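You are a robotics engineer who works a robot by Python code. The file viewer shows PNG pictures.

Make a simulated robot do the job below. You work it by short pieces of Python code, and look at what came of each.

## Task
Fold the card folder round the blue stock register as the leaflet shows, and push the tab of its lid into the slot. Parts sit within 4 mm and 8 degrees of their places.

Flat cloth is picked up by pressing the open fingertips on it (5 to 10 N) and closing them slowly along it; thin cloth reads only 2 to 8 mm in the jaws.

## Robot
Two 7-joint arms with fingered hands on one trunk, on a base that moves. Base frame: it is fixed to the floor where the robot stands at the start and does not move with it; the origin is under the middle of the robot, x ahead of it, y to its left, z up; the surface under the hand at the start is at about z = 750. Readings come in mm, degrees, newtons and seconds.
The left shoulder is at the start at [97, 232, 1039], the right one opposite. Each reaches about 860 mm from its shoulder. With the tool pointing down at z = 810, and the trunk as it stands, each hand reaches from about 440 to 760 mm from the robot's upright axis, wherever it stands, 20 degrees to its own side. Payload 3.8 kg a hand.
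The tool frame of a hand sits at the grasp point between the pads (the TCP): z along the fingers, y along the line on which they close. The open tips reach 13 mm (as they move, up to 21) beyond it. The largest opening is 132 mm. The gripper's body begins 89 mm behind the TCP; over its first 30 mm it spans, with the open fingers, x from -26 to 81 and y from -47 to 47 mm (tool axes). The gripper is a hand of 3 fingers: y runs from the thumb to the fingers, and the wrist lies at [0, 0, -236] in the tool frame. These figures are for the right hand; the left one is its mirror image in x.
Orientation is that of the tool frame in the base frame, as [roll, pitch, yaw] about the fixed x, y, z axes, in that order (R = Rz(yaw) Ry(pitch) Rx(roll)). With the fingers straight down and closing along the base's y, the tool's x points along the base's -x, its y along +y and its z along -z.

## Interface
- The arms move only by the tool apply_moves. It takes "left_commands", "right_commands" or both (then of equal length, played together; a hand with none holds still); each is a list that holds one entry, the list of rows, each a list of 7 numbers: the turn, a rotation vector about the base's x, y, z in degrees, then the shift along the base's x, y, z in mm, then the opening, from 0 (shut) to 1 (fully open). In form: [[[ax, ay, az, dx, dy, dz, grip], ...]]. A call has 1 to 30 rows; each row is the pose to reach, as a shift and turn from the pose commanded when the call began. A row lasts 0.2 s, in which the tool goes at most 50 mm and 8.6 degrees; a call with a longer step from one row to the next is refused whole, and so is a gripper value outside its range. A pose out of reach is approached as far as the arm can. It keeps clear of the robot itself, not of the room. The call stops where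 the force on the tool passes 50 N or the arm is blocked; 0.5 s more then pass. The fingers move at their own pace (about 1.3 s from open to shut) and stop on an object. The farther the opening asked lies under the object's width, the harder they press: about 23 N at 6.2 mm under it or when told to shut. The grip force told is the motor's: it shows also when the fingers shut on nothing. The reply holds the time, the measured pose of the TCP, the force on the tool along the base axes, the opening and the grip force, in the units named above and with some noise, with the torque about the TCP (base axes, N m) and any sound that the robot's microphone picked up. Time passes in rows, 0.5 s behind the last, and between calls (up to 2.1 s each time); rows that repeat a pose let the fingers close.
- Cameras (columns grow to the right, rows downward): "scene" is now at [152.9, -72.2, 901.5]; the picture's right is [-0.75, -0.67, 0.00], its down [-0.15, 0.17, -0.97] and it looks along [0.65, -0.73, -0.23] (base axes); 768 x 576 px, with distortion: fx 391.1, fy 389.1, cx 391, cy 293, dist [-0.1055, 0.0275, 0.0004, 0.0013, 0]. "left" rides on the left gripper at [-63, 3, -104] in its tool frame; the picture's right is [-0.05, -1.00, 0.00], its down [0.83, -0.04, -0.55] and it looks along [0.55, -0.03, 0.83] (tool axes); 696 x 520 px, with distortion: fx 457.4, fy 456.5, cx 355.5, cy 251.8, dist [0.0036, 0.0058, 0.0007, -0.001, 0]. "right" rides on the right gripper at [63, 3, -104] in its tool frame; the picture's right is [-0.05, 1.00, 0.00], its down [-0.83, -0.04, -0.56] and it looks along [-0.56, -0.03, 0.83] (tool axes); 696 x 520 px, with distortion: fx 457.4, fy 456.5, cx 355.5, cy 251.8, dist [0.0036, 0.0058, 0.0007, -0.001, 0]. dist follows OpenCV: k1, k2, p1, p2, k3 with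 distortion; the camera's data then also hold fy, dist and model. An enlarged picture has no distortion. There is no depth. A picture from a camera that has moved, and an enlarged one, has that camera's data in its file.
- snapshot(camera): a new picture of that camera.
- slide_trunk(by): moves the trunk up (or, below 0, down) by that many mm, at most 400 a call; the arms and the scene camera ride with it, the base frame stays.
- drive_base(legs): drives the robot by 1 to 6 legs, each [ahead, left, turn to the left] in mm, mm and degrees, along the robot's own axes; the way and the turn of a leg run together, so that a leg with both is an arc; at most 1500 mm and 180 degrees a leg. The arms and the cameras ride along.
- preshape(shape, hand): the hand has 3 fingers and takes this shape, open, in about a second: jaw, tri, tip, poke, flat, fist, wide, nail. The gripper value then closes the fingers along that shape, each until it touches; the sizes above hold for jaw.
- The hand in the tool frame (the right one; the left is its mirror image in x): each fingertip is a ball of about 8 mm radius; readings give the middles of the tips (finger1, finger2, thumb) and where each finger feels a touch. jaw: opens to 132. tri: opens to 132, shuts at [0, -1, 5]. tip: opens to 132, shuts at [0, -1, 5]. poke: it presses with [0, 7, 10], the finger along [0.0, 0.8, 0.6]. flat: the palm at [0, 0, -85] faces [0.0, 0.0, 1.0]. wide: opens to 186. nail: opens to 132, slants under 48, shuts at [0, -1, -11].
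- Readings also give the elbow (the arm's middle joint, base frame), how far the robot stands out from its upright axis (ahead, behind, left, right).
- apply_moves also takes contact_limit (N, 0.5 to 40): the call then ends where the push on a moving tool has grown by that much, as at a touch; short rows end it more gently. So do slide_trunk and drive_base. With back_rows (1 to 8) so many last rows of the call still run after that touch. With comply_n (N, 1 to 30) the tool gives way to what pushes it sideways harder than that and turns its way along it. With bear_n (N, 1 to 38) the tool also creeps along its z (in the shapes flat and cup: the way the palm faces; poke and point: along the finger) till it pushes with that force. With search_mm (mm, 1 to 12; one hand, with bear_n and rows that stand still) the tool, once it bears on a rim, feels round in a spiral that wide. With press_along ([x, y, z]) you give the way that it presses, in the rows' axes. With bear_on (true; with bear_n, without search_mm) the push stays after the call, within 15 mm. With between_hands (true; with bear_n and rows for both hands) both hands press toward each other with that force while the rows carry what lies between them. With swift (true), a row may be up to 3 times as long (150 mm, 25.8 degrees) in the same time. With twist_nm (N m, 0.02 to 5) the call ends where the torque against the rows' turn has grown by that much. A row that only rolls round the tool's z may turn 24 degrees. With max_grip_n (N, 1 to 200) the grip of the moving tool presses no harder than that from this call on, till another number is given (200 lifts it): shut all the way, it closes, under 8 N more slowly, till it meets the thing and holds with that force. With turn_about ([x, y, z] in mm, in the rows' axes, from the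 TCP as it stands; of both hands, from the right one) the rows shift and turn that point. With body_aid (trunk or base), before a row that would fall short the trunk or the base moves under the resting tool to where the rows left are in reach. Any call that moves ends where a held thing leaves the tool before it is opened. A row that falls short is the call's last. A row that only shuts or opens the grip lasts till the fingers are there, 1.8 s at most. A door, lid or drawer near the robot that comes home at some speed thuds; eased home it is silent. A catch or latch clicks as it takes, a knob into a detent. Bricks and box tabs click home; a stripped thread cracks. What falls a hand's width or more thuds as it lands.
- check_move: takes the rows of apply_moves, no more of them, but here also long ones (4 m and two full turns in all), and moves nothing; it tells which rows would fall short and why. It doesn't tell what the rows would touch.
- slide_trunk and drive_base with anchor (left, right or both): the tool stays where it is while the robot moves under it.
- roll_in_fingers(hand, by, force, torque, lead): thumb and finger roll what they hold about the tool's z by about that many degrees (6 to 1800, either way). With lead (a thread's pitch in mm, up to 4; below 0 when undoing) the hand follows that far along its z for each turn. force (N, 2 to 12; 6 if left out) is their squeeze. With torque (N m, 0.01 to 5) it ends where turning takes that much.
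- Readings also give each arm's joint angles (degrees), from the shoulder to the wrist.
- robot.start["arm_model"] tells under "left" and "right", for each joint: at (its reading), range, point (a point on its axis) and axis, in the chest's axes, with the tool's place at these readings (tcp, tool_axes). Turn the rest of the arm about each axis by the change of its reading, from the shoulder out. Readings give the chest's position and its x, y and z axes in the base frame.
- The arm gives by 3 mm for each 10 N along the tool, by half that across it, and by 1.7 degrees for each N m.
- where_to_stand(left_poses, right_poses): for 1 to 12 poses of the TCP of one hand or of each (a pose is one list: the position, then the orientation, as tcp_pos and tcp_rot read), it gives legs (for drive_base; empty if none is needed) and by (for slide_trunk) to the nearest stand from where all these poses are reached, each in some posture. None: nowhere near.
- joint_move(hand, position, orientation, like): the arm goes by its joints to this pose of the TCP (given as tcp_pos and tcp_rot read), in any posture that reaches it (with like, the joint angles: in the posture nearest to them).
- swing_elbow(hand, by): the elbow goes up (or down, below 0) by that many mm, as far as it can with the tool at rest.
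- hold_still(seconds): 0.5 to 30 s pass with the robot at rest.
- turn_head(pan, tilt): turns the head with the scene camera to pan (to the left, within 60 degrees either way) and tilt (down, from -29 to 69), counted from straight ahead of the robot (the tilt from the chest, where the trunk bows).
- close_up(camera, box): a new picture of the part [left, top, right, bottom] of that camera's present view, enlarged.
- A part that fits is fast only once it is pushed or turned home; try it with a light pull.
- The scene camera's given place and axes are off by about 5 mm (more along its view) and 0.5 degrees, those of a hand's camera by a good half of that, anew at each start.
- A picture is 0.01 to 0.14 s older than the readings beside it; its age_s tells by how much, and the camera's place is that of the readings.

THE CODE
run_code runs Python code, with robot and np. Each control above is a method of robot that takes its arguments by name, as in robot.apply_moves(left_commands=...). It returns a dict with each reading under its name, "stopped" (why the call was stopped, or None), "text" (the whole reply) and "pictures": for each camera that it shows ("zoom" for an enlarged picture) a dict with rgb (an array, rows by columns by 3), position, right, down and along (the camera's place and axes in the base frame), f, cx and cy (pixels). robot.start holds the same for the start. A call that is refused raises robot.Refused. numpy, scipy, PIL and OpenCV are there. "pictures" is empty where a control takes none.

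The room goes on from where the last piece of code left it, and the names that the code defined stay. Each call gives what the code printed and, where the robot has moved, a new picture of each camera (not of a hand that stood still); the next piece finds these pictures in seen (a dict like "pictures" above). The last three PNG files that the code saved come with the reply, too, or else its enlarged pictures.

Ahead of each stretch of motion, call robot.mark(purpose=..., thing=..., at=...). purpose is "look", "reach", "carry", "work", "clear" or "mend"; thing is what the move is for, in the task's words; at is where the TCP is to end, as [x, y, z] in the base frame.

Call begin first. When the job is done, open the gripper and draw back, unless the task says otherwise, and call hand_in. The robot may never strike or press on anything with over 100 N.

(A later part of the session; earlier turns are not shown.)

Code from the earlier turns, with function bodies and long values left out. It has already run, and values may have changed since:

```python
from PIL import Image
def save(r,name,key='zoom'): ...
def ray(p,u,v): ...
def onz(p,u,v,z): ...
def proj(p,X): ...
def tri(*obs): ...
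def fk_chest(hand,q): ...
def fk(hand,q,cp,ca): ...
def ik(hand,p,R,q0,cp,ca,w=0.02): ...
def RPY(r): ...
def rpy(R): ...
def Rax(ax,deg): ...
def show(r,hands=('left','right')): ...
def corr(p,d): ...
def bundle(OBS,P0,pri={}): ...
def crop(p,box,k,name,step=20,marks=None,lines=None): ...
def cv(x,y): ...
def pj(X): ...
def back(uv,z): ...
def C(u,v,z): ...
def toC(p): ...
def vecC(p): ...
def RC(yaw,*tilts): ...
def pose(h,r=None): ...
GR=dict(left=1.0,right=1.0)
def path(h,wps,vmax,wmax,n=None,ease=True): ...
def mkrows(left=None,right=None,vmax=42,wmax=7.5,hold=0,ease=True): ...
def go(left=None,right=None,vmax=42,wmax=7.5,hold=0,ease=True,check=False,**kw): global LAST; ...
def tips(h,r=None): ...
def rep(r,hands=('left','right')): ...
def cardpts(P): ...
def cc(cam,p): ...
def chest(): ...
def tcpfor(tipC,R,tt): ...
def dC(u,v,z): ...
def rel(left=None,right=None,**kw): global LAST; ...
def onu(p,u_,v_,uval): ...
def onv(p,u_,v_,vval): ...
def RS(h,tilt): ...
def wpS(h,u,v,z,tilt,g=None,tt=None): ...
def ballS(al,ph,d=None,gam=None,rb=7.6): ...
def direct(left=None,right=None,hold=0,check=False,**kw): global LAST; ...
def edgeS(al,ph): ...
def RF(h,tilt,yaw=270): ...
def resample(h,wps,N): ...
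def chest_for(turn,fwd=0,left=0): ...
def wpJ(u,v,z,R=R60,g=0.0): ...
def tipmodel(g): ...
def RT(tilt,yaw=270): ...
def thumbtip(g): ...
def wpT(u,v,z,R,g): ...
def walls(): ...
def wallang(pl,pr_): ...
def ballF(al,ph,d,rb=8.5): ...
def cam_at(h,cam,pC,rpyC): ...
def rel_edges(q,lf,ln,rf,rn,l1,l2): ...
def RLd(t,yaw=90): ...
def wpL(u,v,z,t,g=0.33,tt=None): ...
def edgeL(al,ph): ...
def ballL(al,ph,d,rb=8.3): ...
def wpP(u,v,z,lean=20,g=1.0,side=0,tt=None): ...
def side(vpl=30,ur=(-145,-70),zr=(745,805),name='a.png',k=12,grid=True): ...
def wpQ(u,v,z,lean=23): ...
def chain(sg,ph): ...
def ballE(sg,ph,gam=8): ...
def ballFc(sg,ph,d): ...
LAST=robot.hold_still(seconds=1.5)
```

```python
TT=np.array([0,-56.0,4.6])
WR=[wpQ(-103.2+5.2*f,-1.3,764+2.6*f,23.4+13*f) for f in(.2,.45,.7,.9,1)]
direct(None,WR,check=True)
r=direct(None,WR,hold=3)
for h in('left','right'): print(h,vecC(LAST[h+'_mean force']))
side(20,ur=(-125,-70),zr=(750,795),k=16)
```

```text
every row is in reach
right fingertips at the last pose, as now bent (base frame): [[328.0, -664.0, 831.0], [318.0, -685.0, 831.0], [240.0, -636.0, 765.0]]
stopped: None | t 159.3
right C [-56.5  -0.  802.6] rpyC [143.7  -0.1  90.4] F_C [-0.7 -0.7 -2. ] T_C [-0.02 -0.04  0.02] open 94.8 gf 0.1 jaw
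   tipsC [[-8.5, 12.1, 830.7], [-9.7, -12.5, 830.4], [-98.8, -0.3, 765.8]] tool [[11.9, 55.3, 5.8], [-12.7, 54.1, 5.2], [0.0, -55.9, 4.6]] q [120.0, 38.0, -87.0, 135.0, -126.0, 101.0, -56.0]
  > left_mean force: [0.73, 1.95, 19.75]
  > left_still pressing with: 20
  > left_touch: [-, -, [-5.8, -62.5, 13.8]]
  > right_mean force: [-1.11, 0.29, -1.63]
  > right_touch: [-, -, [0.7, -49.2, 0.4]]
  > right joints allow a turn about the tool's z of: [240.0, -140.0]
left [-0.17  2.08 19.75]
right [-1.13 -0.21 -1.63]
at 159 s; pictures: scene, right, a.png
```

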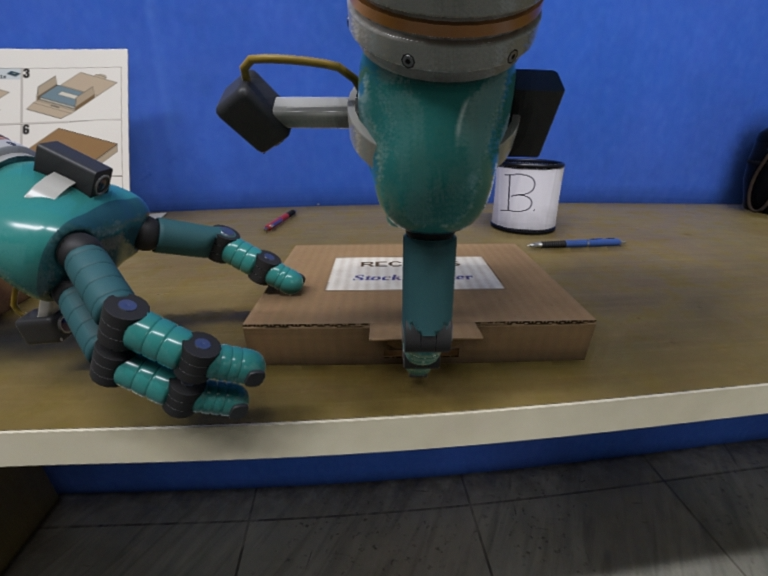

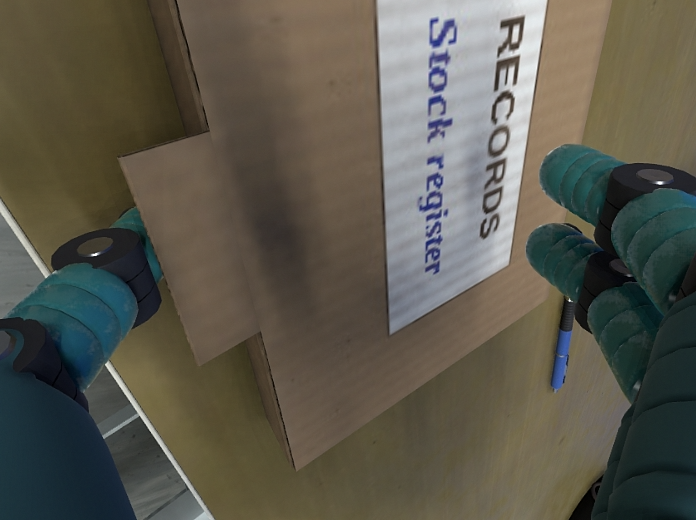

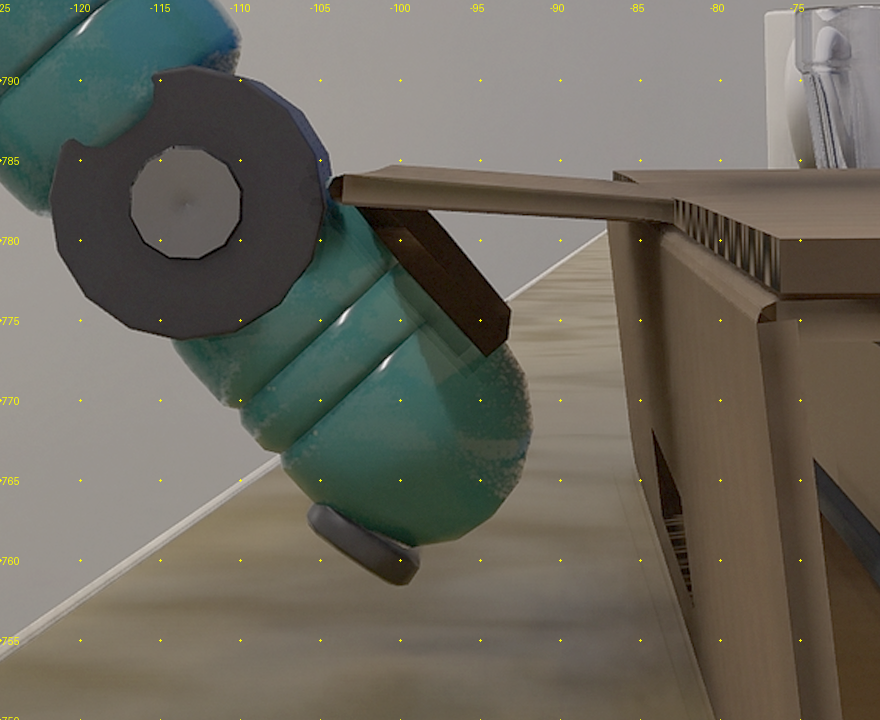

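```python
WR=[wpQ(-101,-1,764.8,34),wpQ(-106,-1,764,30),wpQ(-112,-1,765,26),wpQ(-117,-1,769,23),wpQ(-119,-1,777,21),wpQ(-118,-1,785,20),wpQ(-115,-1,790,20)]
robot.mark(purpose='work',thing='tab of the lid',at=list(WR[-1][0]))
r=direct(None,WR,hold=1)
side(20,ur=(-125,-70),zr=(750,800),k=16);side(109,ur=(-110,-30),zr=(745,800),name='b.png')
```

```text
stopped: None | t 161.6
right C [-62.5  -3.  813.6] rpyC [160.1   0.1  90. ] F_C [0.4 0.1 0.4] T_C [-0.04  0.01  0.  ] open 94.2 gf 0.0 jaw
   tipsC [[-8.5, 8.9, 826.9], [-9.8, -15.7, 827.1], [-113.5, -3.0, 790.2]] tool [[11.9, 55.3, 5.8], [-12.7, 54.1, 5.2], [0.0, -55.9, 4.6]] q [119.0, 43.0, -78.0, 128.0, -107.0, 93.0, -68.0]
  > left_still pressing with: 20
  > left_touch: [-, -, [-5.2, -61.6, 13.2]]
  > right joints allow a turn about the tool's z of: [240.0, -110.0]
at 162 s; pictures: scene, right, a.png, b.png
```

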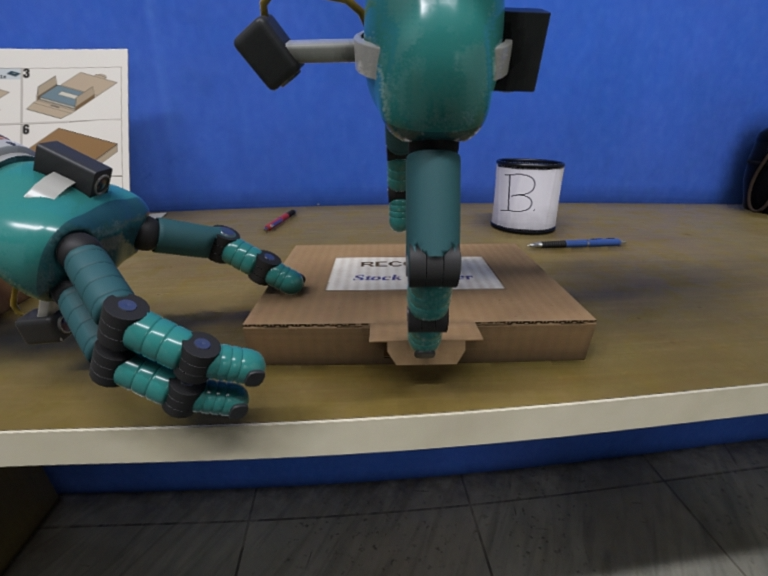

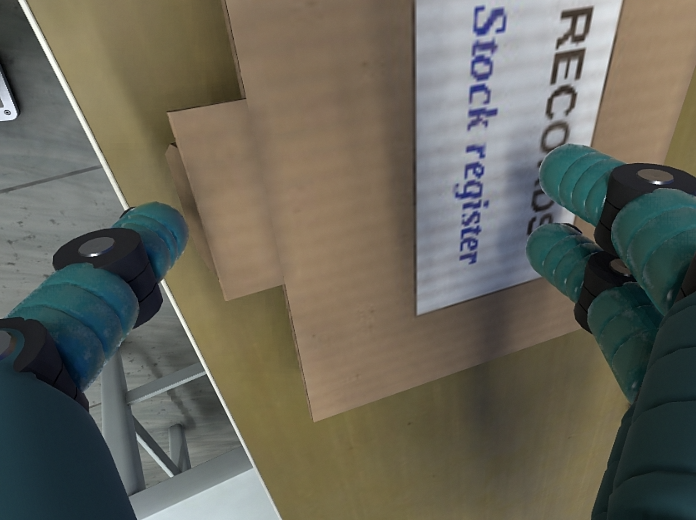

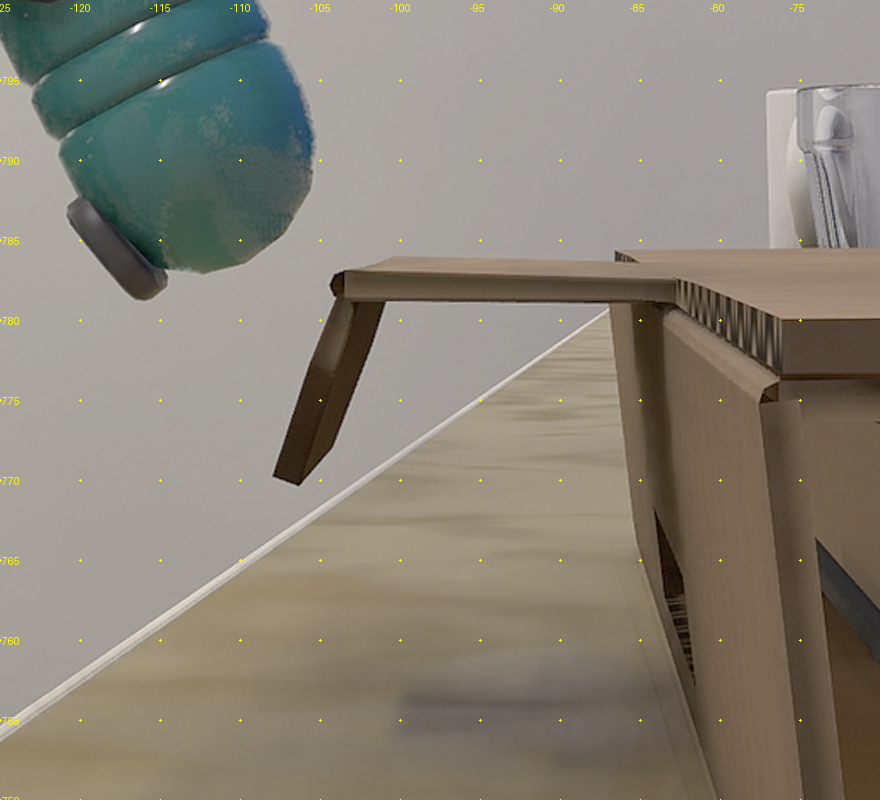

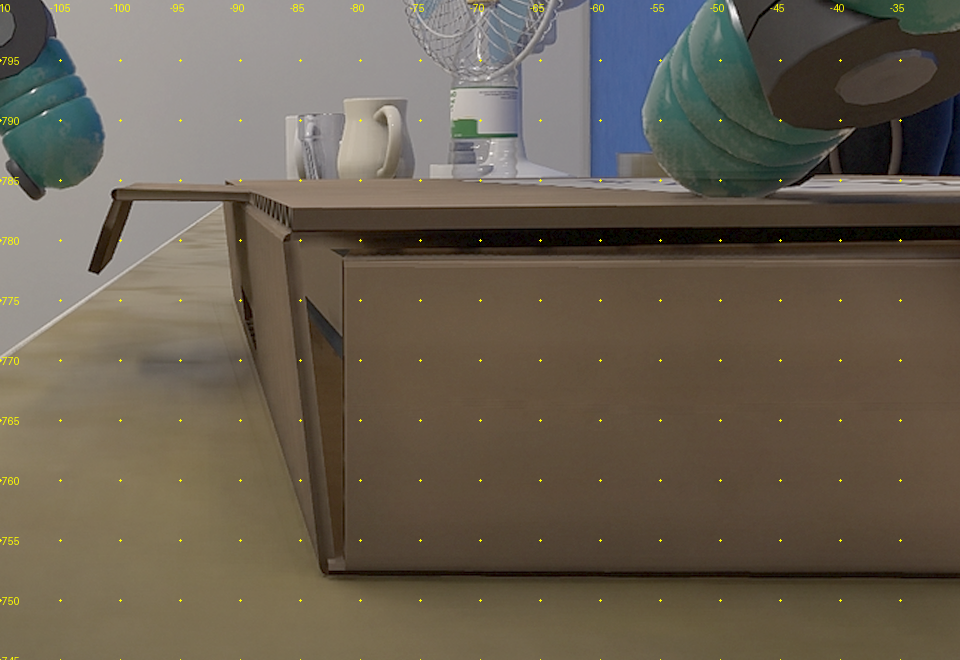

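```python
NT=np.array([0,-30.8,-12.0])
def wpN(u,z,lean=30,g=0.33,v=-1.5): return wpP(u,v,z,lean,g,tt=NT)
LAST=robot.preshape(shape='nail',hand='right');GR['right']=1.0
wr=[wpN(-122,806,24,0.33),wpN(-128,785,29,0.33),wpN(-126,771,30),wpN(-119,767.5,30)]
go(right=wr,vmax=10,check=True)
```

```text
9 rows: every row is in reach
right fingertips at the last pose, as now bent (base frame): [[318.0, -658.0, 805.0], [307.0, -680.0, 805.0], [195.0, -614.0, 731.0]]
at 163 s; pictures: scene, right
```

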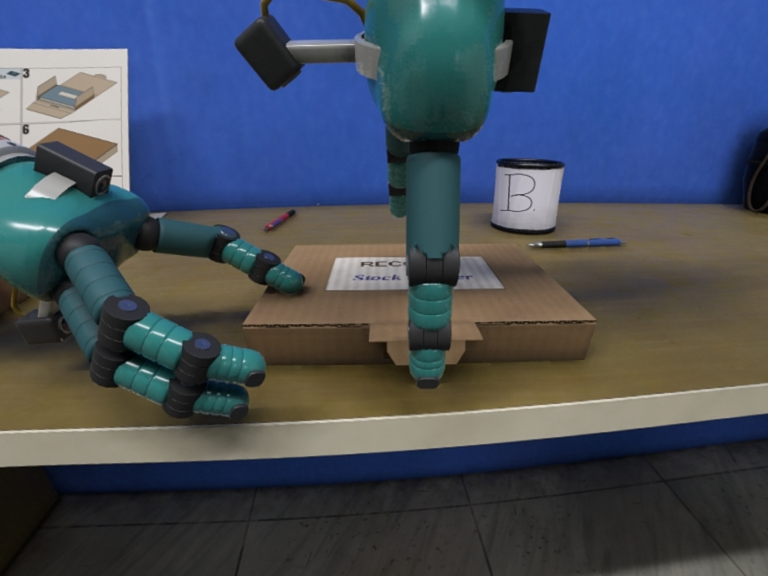

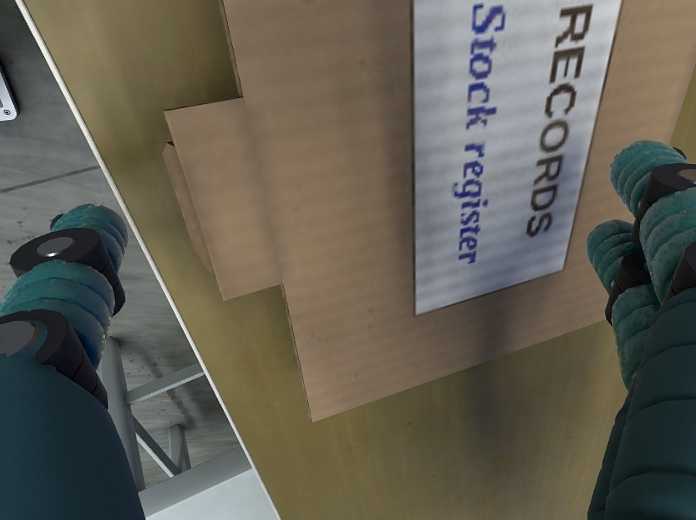

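```python
r=go(right=wr,vmax=8,hold=1)
side(10,ur=(-145,-45),zr=(745,810),k=9)
```

```text
stopped: None | t 165.4
right C [-87.3   0.  771.9] rpyC [149.9  -0.   89.9] F_C [-0.9 -0.1 -0.2] T_C [0.   0.02 0.04] open 41.8 gf 0.0 nail
   tipsC [[-67.5, 12.1, 796.3], [-68.7, -11.8, 795.5], [-118.9, 0.5, 767.1]] tool [[12.1, 29.4, -11.2], [-11.8, 28.0, -11.1], [0.4, -29.7, -11.7]] q [117.0, 35.0, -88.0, 136.0, -124.0, 99.0, -53.0]
  > left_still pressing with: 20
  > left_touch: [-, -, [-4.6, -62.2, 12.6]]
  > right joints allow a turn about the tool's z of: [230.0, -150.0]
at 165 s; pictures: scene, right, a.png
```

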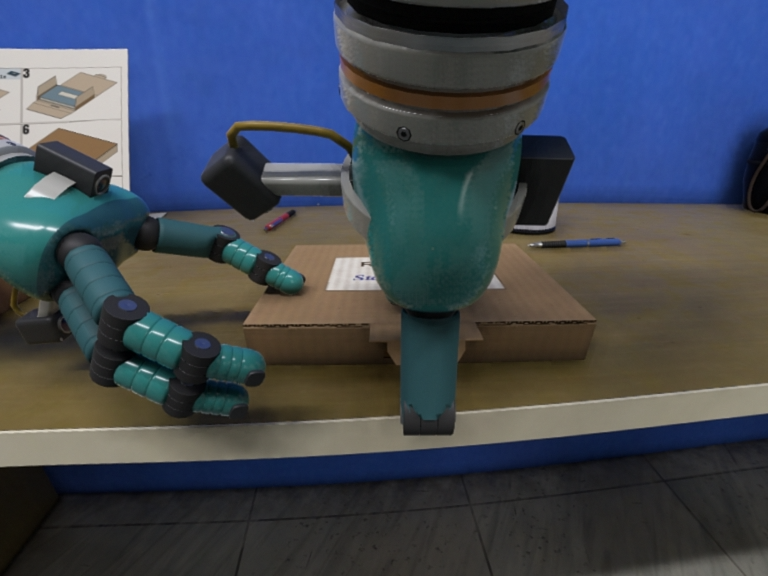

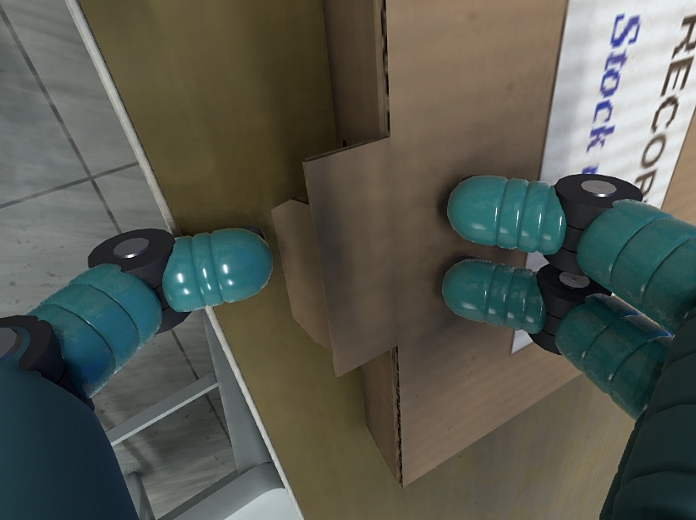

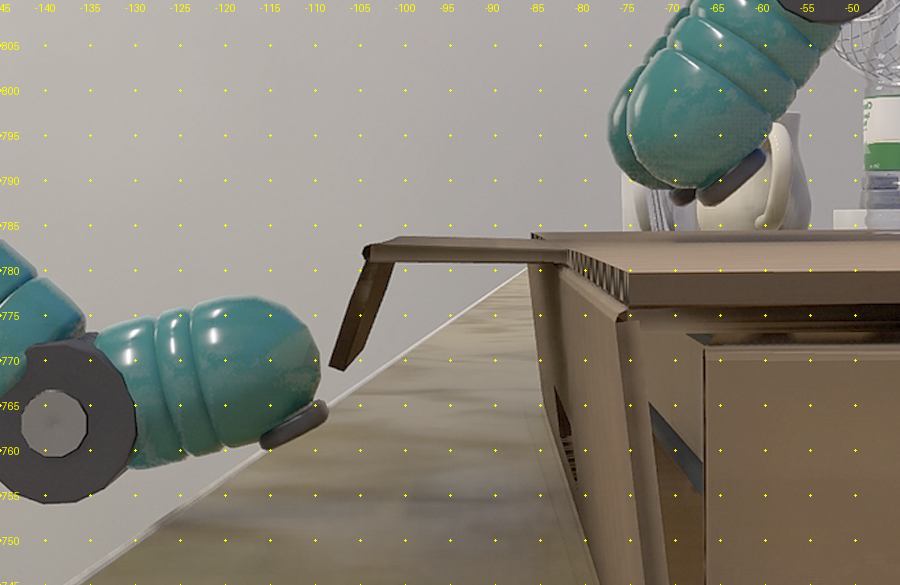

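```python
robot.mark(purpose='work',thing='tab of the lid',at=list(pose('right')[0]+dC(22.7,0,2.3)))
r=rel(right=[(3,0,-0.8),(7,0,-1.3),(11,0,-1.4),(15,0,-0.9),(18.5,0,0.1),(21,0,1.3),(22.7,0,2.3)]+[(22.7,0,2.3)]*3)
for h in('left','right'): print(h,vecC(LAST[h+'_mean force']))
side(20,ur=(-125,-70),zr=(750,800),k=16)
```

```text
stopped: None | t 167.8
right C [-66.1   0.3 774.1] rpyC [149.7   0.   89.9] F_C [ 0.2  0.1 -0.3] T_C [ 0.03 -0.05  0.02] open 42.6 gf 0.1 nail
   tipsC [[-46.4, 12.3, 798.6], [-46.0, -11.6, 798.6], [-98.0, 0.1, 769.2]] tool [[12.1, 29.4, -11.2], [-11.8, 29.8, -11.0], [-0.2, -30.0, -11.8]] q [117.0, 38.0, -87.0, 133.0, -124.0, 97.0, -57.0]
  > left_mean force: [0.72, 1.52, 19.58]
  > left_still pressing with: 20
  > left_touch: [-, -, [-5.6, -62.4, 12.8]]
  > right_mean force: [-1.97, 1.19, -0.67]
  > right_touch: [-, -, [-0.5, -23.9, -14.8]]
  > right joints allow a turn about the tool's z of: [240.0, -140.0]
left [ 0.    1.68 19.58]
right [-2.29  0.24 -0.67]
at 168 s; pictures: scene, right, a.png
```

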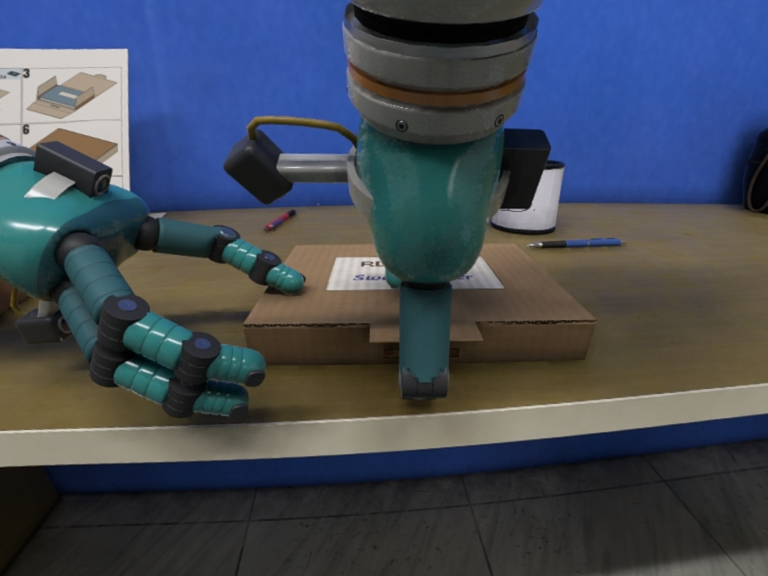

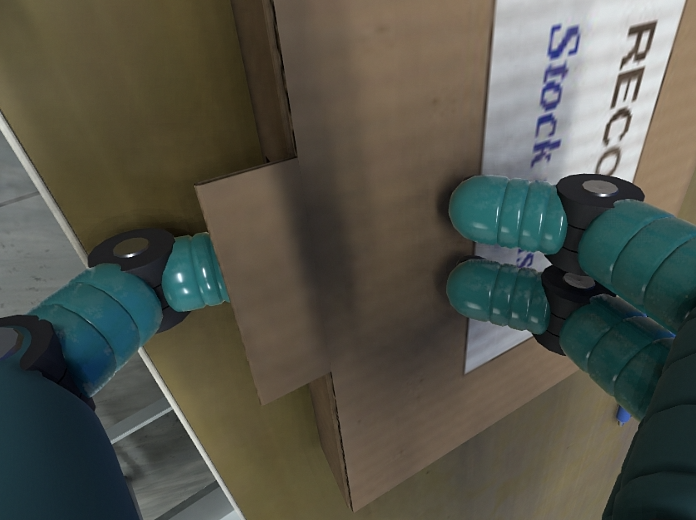

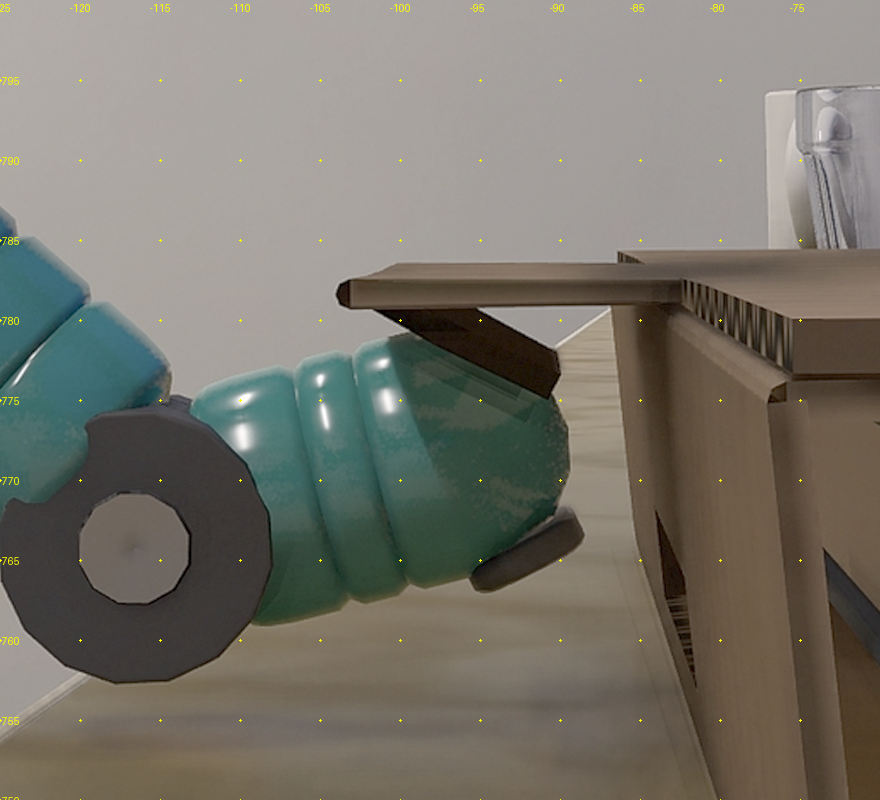

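```python
r=rel(right=[(1.2,0,1),(2.4,0,2.0)]+[(2.4,0,2.0)]*3)
for h in('left','right'): print(h,vecC(LAST[h+'_mean force']))
side(20,ur=(-125,-70),zr=(750,800),k=12,name='b.png')
r=rel(right=[(-1.5,0,-2),(-5,0,-4),(-10,0,-4.8),(-15,0,-4.8),(-19,0,-3),(-21,0,2),(-21,0,9),(-19,0,16),(-16,0,20)])
side(20,ur=(-125,-70),zr=(750,800),k=16)
```

```text
stopped: None | t 169.2
right C [-62.   -0.1 775.5] rpyC [149.7   0.   89.9] F_C [-1.7  0.4 -2.5] T_C [-0.03 -0.01  0.01] open 42.7 gf 0.1 nail
   tipsC [[-42.2, 12.0, 800.0], [-41.8, -11.9, 800.0], [-94.6, 0.5, 770.3]] tool [[12.1, 29.4, -11.2], [-11.8, 29.8, -11.0], [0.5, -30.8, -12.0]] q [117.0, 38.0, -87.0, 133.0, -123.0, 96.0, -58.0]
  > left_mean force: [0.99, 0.59, 19.18]
  > left_still pressing with: 20
  > left_touch: [-, -, [-5.4, -61.7, 11.9]]
  > right_mean force: [-1.66, 0.82, -1.48]
  > right_touch: [-, -, [-0.2, -25.3, -16.9]]
  > right joints allow a turn about the tool's z of: [240.0, -140.0]
left [ 0.64  0.96 19.18]
right [-1.85  0.04 -1.48]
stopped: None | t 171.5
right C [-77.9   0.2 796. ] rpyC [149.8   0.   89.9] F_C [-0.1  0.6  0.3] T_C [0.01 0.04 0.  ] open 42.7 gf 0.1 nail
   tipsC [[-58.1, 12.2, 820.5], [-57.7, -11.7, 820.5], [-110.5, 0.7, 790.9]] tool [[12.1, 29.4, -11.2], [-11.8, 29.8, -11.0], [0.5, -30.8, -12.0]] q [119.0, 37.0, -84.0, 135.0, -120.0, 99.0, -56.0]
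  > left_still pressing with: 20
  > left_touch: [-, -, [-4.8, -62.3, 12.6]]
  > right joints allow a turn about the tool's z of: [240.0, -140.0]
at 171 s; pictures: scene, right, b.png, a.png
```

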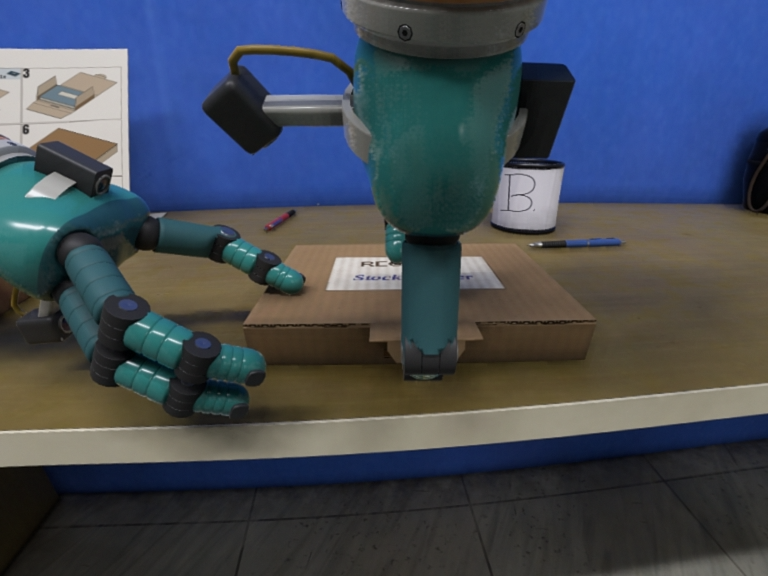

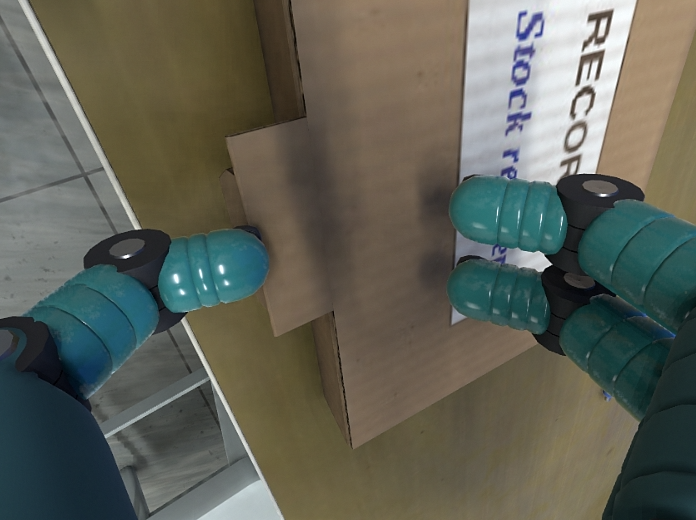

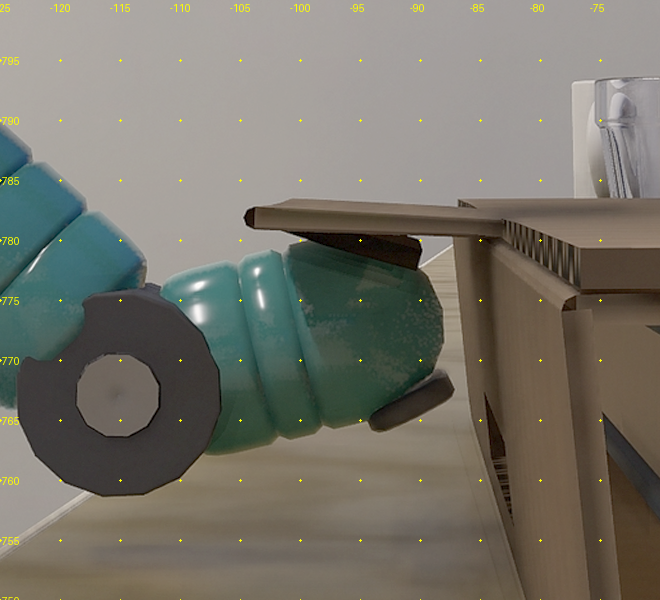

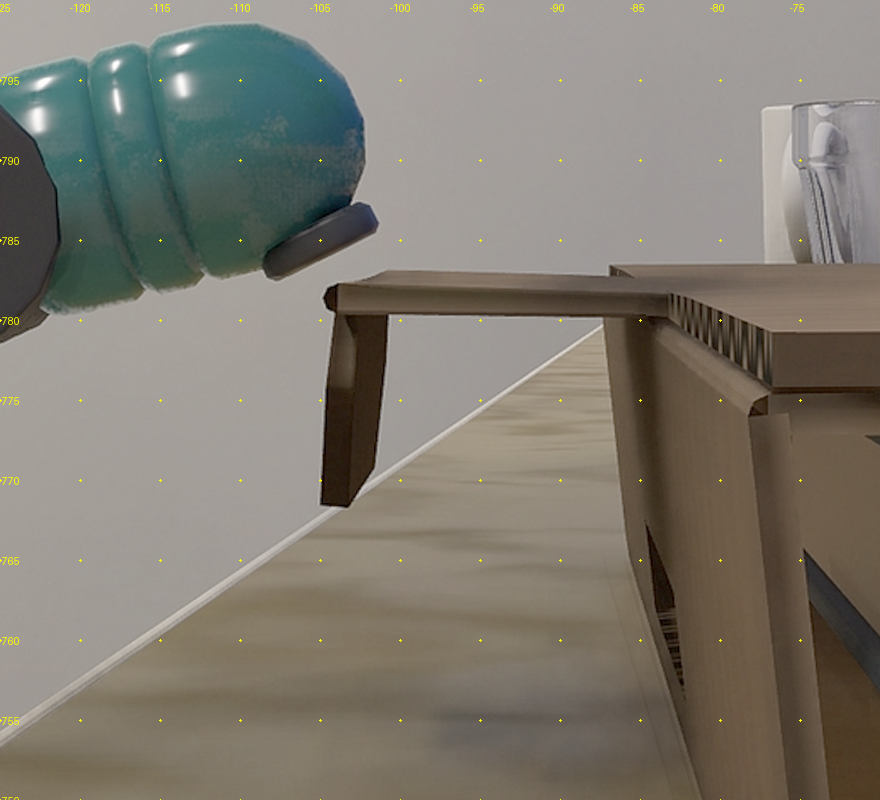

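```python
def Epath(sg,d,S):
    s=np.radians(sg);return np.array(S)+d*np.array([-np.cos(s),-np.sin(s)])+1.3*np.array([-np.sin(s),np.cos(s)])
E0=np.array([-101.9,786.2])   # nail edge now, picture frame
S_=(-82.8,784.2)
pts=[np.array([-101,789.]),np.array([-99.8,788.5]),np.array([-99.3,787])]+[Epath(s,17,S_) for s in(8,18,28,37,44,49)]
rowsR=[(p[0]-E0[0],-1.2,p[1]-E0[1]) for p in pts];print(np.array(rowsR).T)
rowsL=[(0,0,z) for z in(3,6,8,9,9,9,9,9,9)]
robot.mark(purpose='work',thing='tab of the lid',at=list(pose('right')[0]+dC(*rowsR[-1])))
r=rel(left=rowsL+[rowsL[-1]]*3,right=rowsR+[rowsR[-1]]*3)
for h in('left','right'): print(h,vecC(LAST[h+'_mean force']))
side(20,ur=(-120,-65),zr=(748,798),k=16);side(109,ur=(-110,-30),zr=(745,800),name='b.png')
```

```text
[[  0.9    2.1    2.6    2.08   2.53   3.48   4.74   5.97   6.97]
 [ -1.2   -1.2   -1.2   -1.2   -1.2   -1.2   -1.2   -1.2   -1.2 ]
 [  2.8    2.3    0.8   -3.08  -6.02  -8.83 -11.19 -12.87 -13.98]]
stopped: None | t 174.0
left C [-95.8  90.2 791.4] rpyC [-178.   -60.1  -91.8] F_C [1.  0.6 4.8] T_C [-0.03 -0.37  0.07] open 91.5 gf 0.1 jaw
   tipsC [[-150.0, 92.2, 777.5], [-150.1, 79.7, 798.1], [-40.8, 86.8, 791.0]] tool [[-12.2, 54.4, 4.8], [11.9, 54.1, 5.3], [0.5, -55.0, 3.5]] q [60.0, 84.0, -47.0, 130.0, -58.0, 32.0, 30.0]
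right C [-72.   -1.6 783. ] rpyC [149.9   0.   90. ] F_C [-3.   0.3  1.6] T_C [-0.    0.05  0.  ] open 42.6 gf 0.1 nail
   tipsC [[-52.2, 10.5, 807.4], [-51.7, -13.4, 807.5], [-104.6, -1.1, 777.9]] tool [[12.1, 29.4, -11.2], [-11.8, 29.8, -11.0], [0.5, -30.8, -12.0]] q [118.0, 38.0, -86.0, 134.0, -122.0, 98.0, -57.0]
  > left_mean force: [1.37, -1.27, 4.49]
  > left_touch: [-, -, [-5.4, -60.9, 13.5]]
  > right_mean force: [-2.13, 1.62, 1.45]
  > right_touch: [-, -, [4.1, -24.9, -2.9]]
  > left joints allow a turn about the tool's z of: [210.0, -230.0]
  > right joints allow a turn about the tool's z of: [240.0, -140.0]
left [ 1.78 -0.57  4.49]
right [-2.62  0.56  1.45]
at 174 s; pictures: scene, right, left, a.png, b.png
```

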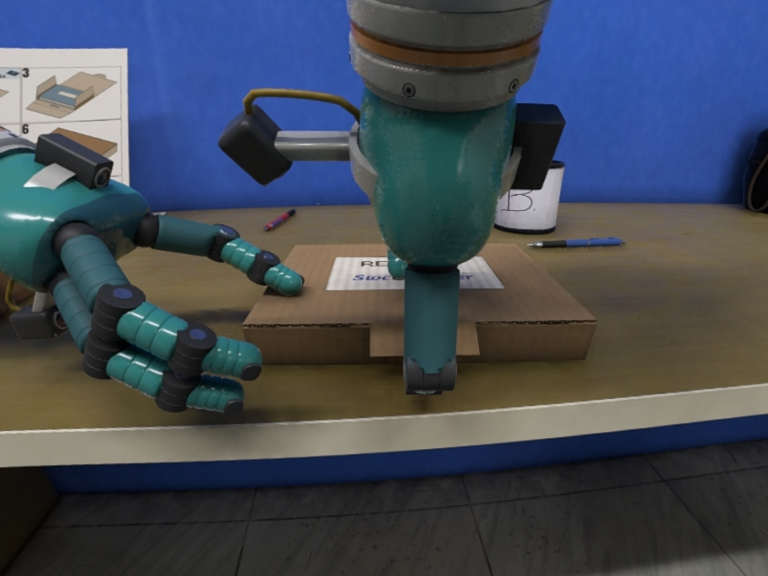

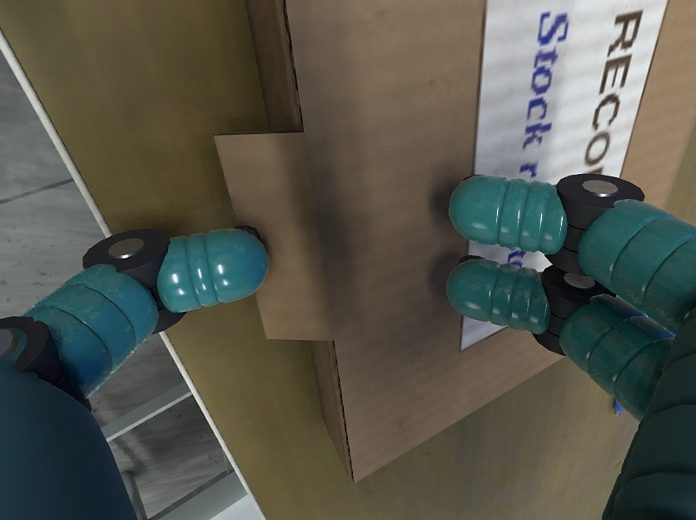

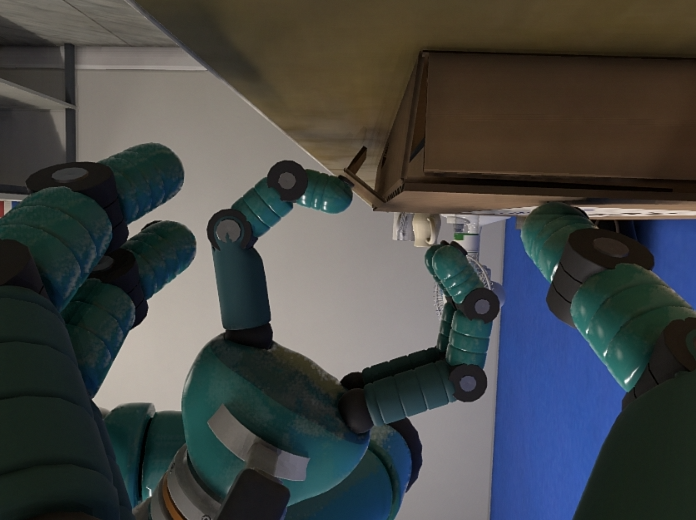

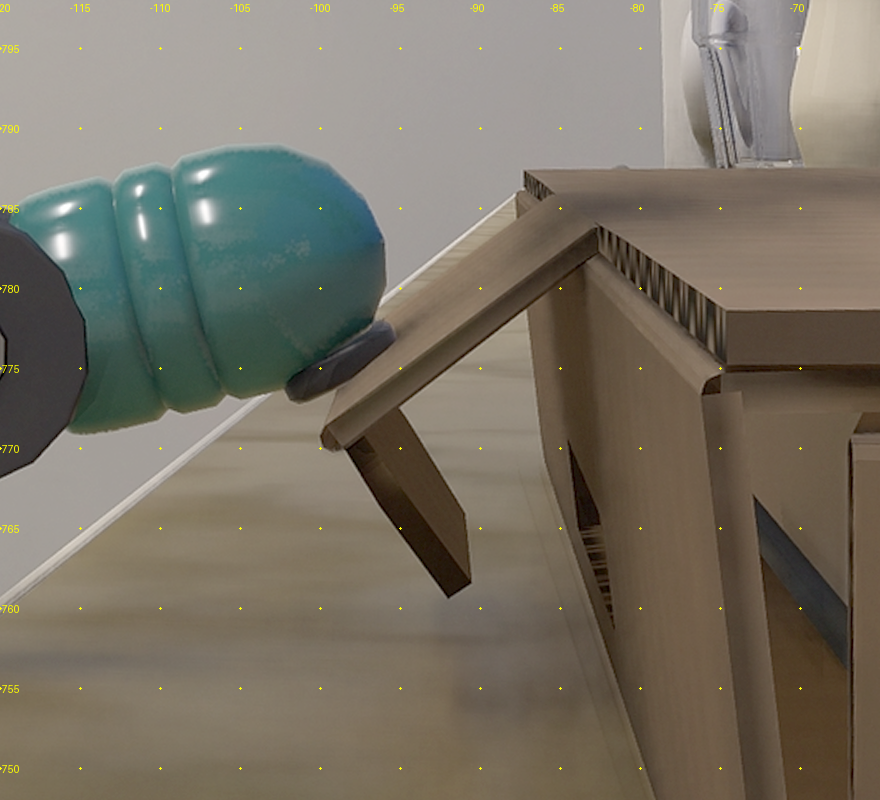

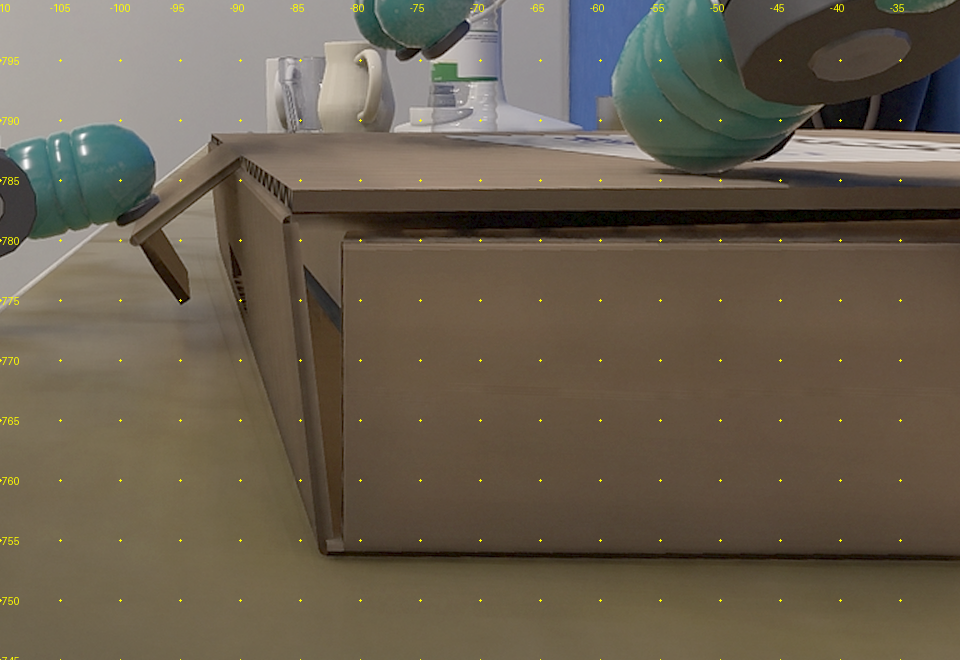

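```python
import inspect
side(20,ur=(-125,-60),zr=(745,800),name='a.png',k=14)
s=robot.snapshot(camera='right');Image.fromarray(s['pictures']['right']['rgb']).save('b.png')
s=robot.snapshot(camera='left');Image.fromarray(s['pictures']['left']['rgb']).save('c.png')
print(LAST['text'])
print(NT)
```

```text
clock: 174.0
left_tcp_pos: [283.0, -555.2, 791.4]
left_tcp_rot: [-178.0, -60.1, -117.0]
left_contact_force: [1.1, 0.1, 4.8]
left_mean force: [1.37, -1.27, 4.49]
left_ft_torque: [-0.18, -0.32, 0.07]
left_opening: 91.5
left_grip_force: 0.1
left_shape: jaw
left_fingertips: [[-12.2, 54.4, 4.8], [11.9, 54.1, 5.3], [0.5, -55.0, 3.5]]
left_touch: [-, -, [-5.4, -60.9, 13.5]]
left_joint angles: [59.6, 83.9, -46.8, 130.3, -58.4, 31.6, 29.9]
left_elbow: [330.0, -83.2, 972.4]
right_tcp_pos: [265.5, -648.4, 783.0]
right_tcp_rot: [149.9, 0.0, 64.8]
right_contact_force: [-2.6, 1.5, 1.6]
right_mean force: [-2.13, 1.62, 1.45]
right_ft_torque: [0.02, 0.05, 0.0]
right_opening: 42.6
right_grip_force: 0.1
right_shape: nail
right_fingertips: [[12.1, 29.4, -11.2], [-11.8, 29.8, -11.0], [0.5, -30.8, -12.0]]
right_touch: [-, -, [4.1, -24.9, -2.9]]
right_joint angles: [117.6, 37.8, -85.9, 134.3, -121.9, 97.7, -56.8]
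right_elbow: [168.5, -893.7, 1037.5]
left joints allow a turn about the tool's z of: [210.0, -230.0]
right joints allow a turn about the tool's z of: [240.0, -140.0]
trunk travel left (down, up): [-330.0, 151.0]
robot x, y, heading: [-91.4, -467.1, -24.9]
stands out: [485.0, 282.0, 597.0, 345.0]
chest position: [-49.3, -491.1, 1029.0]
chest axes: [[0.7802, -0.3639, -0.5088], [0.4228, 0.9062, 0.0001], [0.4611, -0.2152, 0.8609]]
head pan, tilt: [-0.1, 24.1]
[  0.  -30.8 -12. ]
at 174 s; pictures: a.png, b.png, c.png
```

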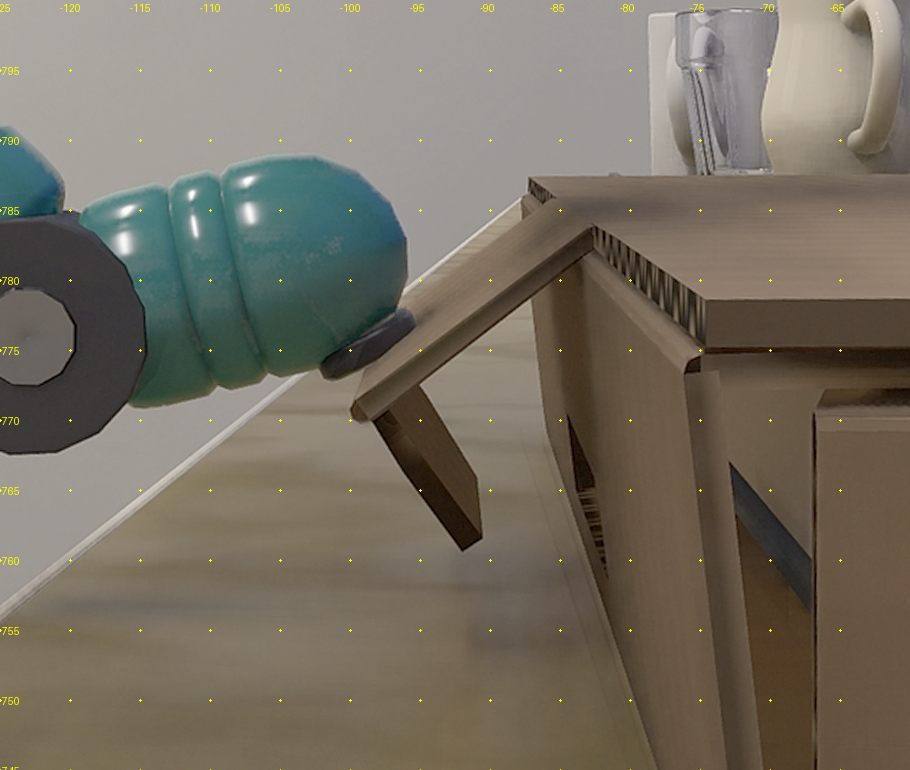

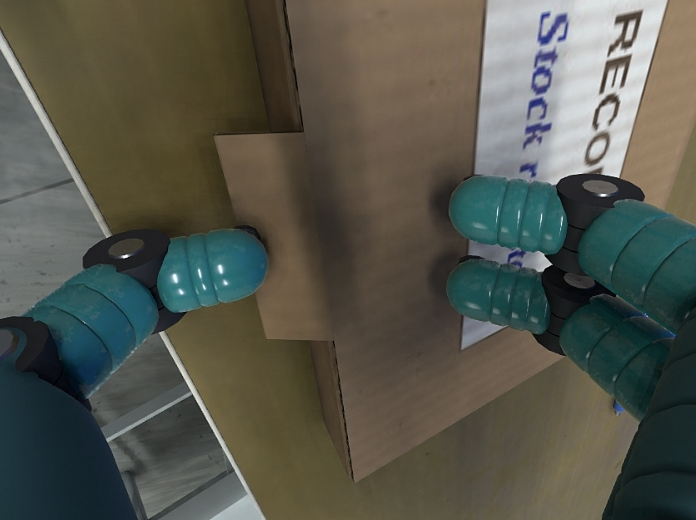

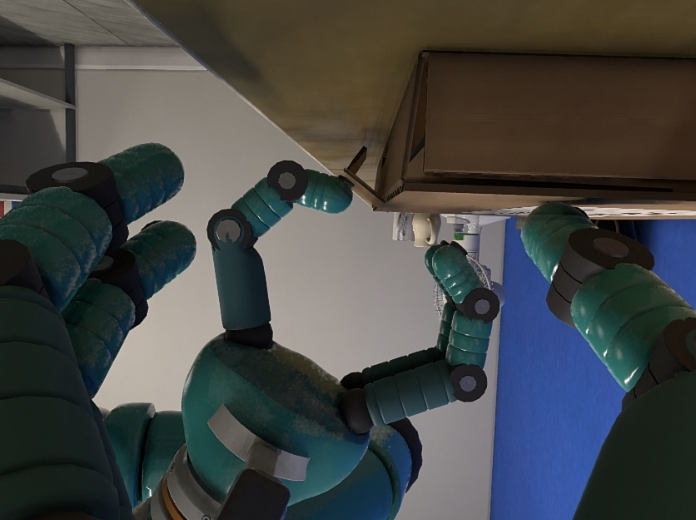

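```python
robot.mark(purpose='work',thing='tab of the lid',at=C(-69,-1.6,783).round(0).tolist())
r=rel(left=[(0,0,1),(0,0,2),(0,0,3),(0,0,3.5),(0,0,3.5),(0,0,3.5)],right=[(0.3,0,0.3),(0.9,0,0.5),(1.8,0,0.5),(2.8,0,0.2),(2.8,0,0.2),(2.8,0,0.2)])
for h in('left','right'):print(h,vecC(LAST[h+'_mean force']).round(2))
side(20,ur=(-125,-60),zr=(745,800),name='a.png',k=14)
```

```text
stopped: None | t 175.3
left C [-95.2  89.9 794.3] rpyC [-179.3  -59.9  -90.8] F_C [-0.3  0.9 -0.5] T_C [ 0.02 -0.02  0.  ] open 91.8 gf 0.0 jaw
   tipsC [[-149.5, 92.1, 781.0], [-149.3, 79.6, 801.6], [-40.0, 85.2, 791.7]] tool [[-12.2, 54.4, 4.8], [11.9, 54.1, 5.3], [-0.3, -55.2, 5.4]] q [60.0, 84.0, -47.0, 130.0, -58.0, 32.0, 30.0]
right C [-67.9  -1.  783.4] rpyC [149.9  -0.1  90. ] F_C [-2.9  0.3  1.9] T_C [0.05 0.07 0.  ] open 42.7 gf 0.1 nail
   tipsC [[-48.1, 11.0, 807.9], [-47.7, -12.9, 807.8], [-100.3, -1.2, 777.6]] tool [[12.1, 29.4, -11.2], [-11.8, 29.8, -11.0], [-0.2, -30.9, -11.2]] q [118.0, 38.0, -86.0, 134.0, -122.0, 97.0, -57.0]
  > left_mean force: [0.07, -0.14, -0.43]
  > right_mean force: [-2.59, 0.77, 2.3]
  > right_touch: [-, -, [5.9, -24.5, -3.6]]
  > left joints allow a turn about the tool's z of: [210.0, -230.0]
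  > right joints allow a turn about the tool's z of: [240.0, -140.0]
left [ 0.12 -0.1  -0.43]
right [-2.67 -0.41  2.3 ]
at 175 s; pictures: scene, a.png
```

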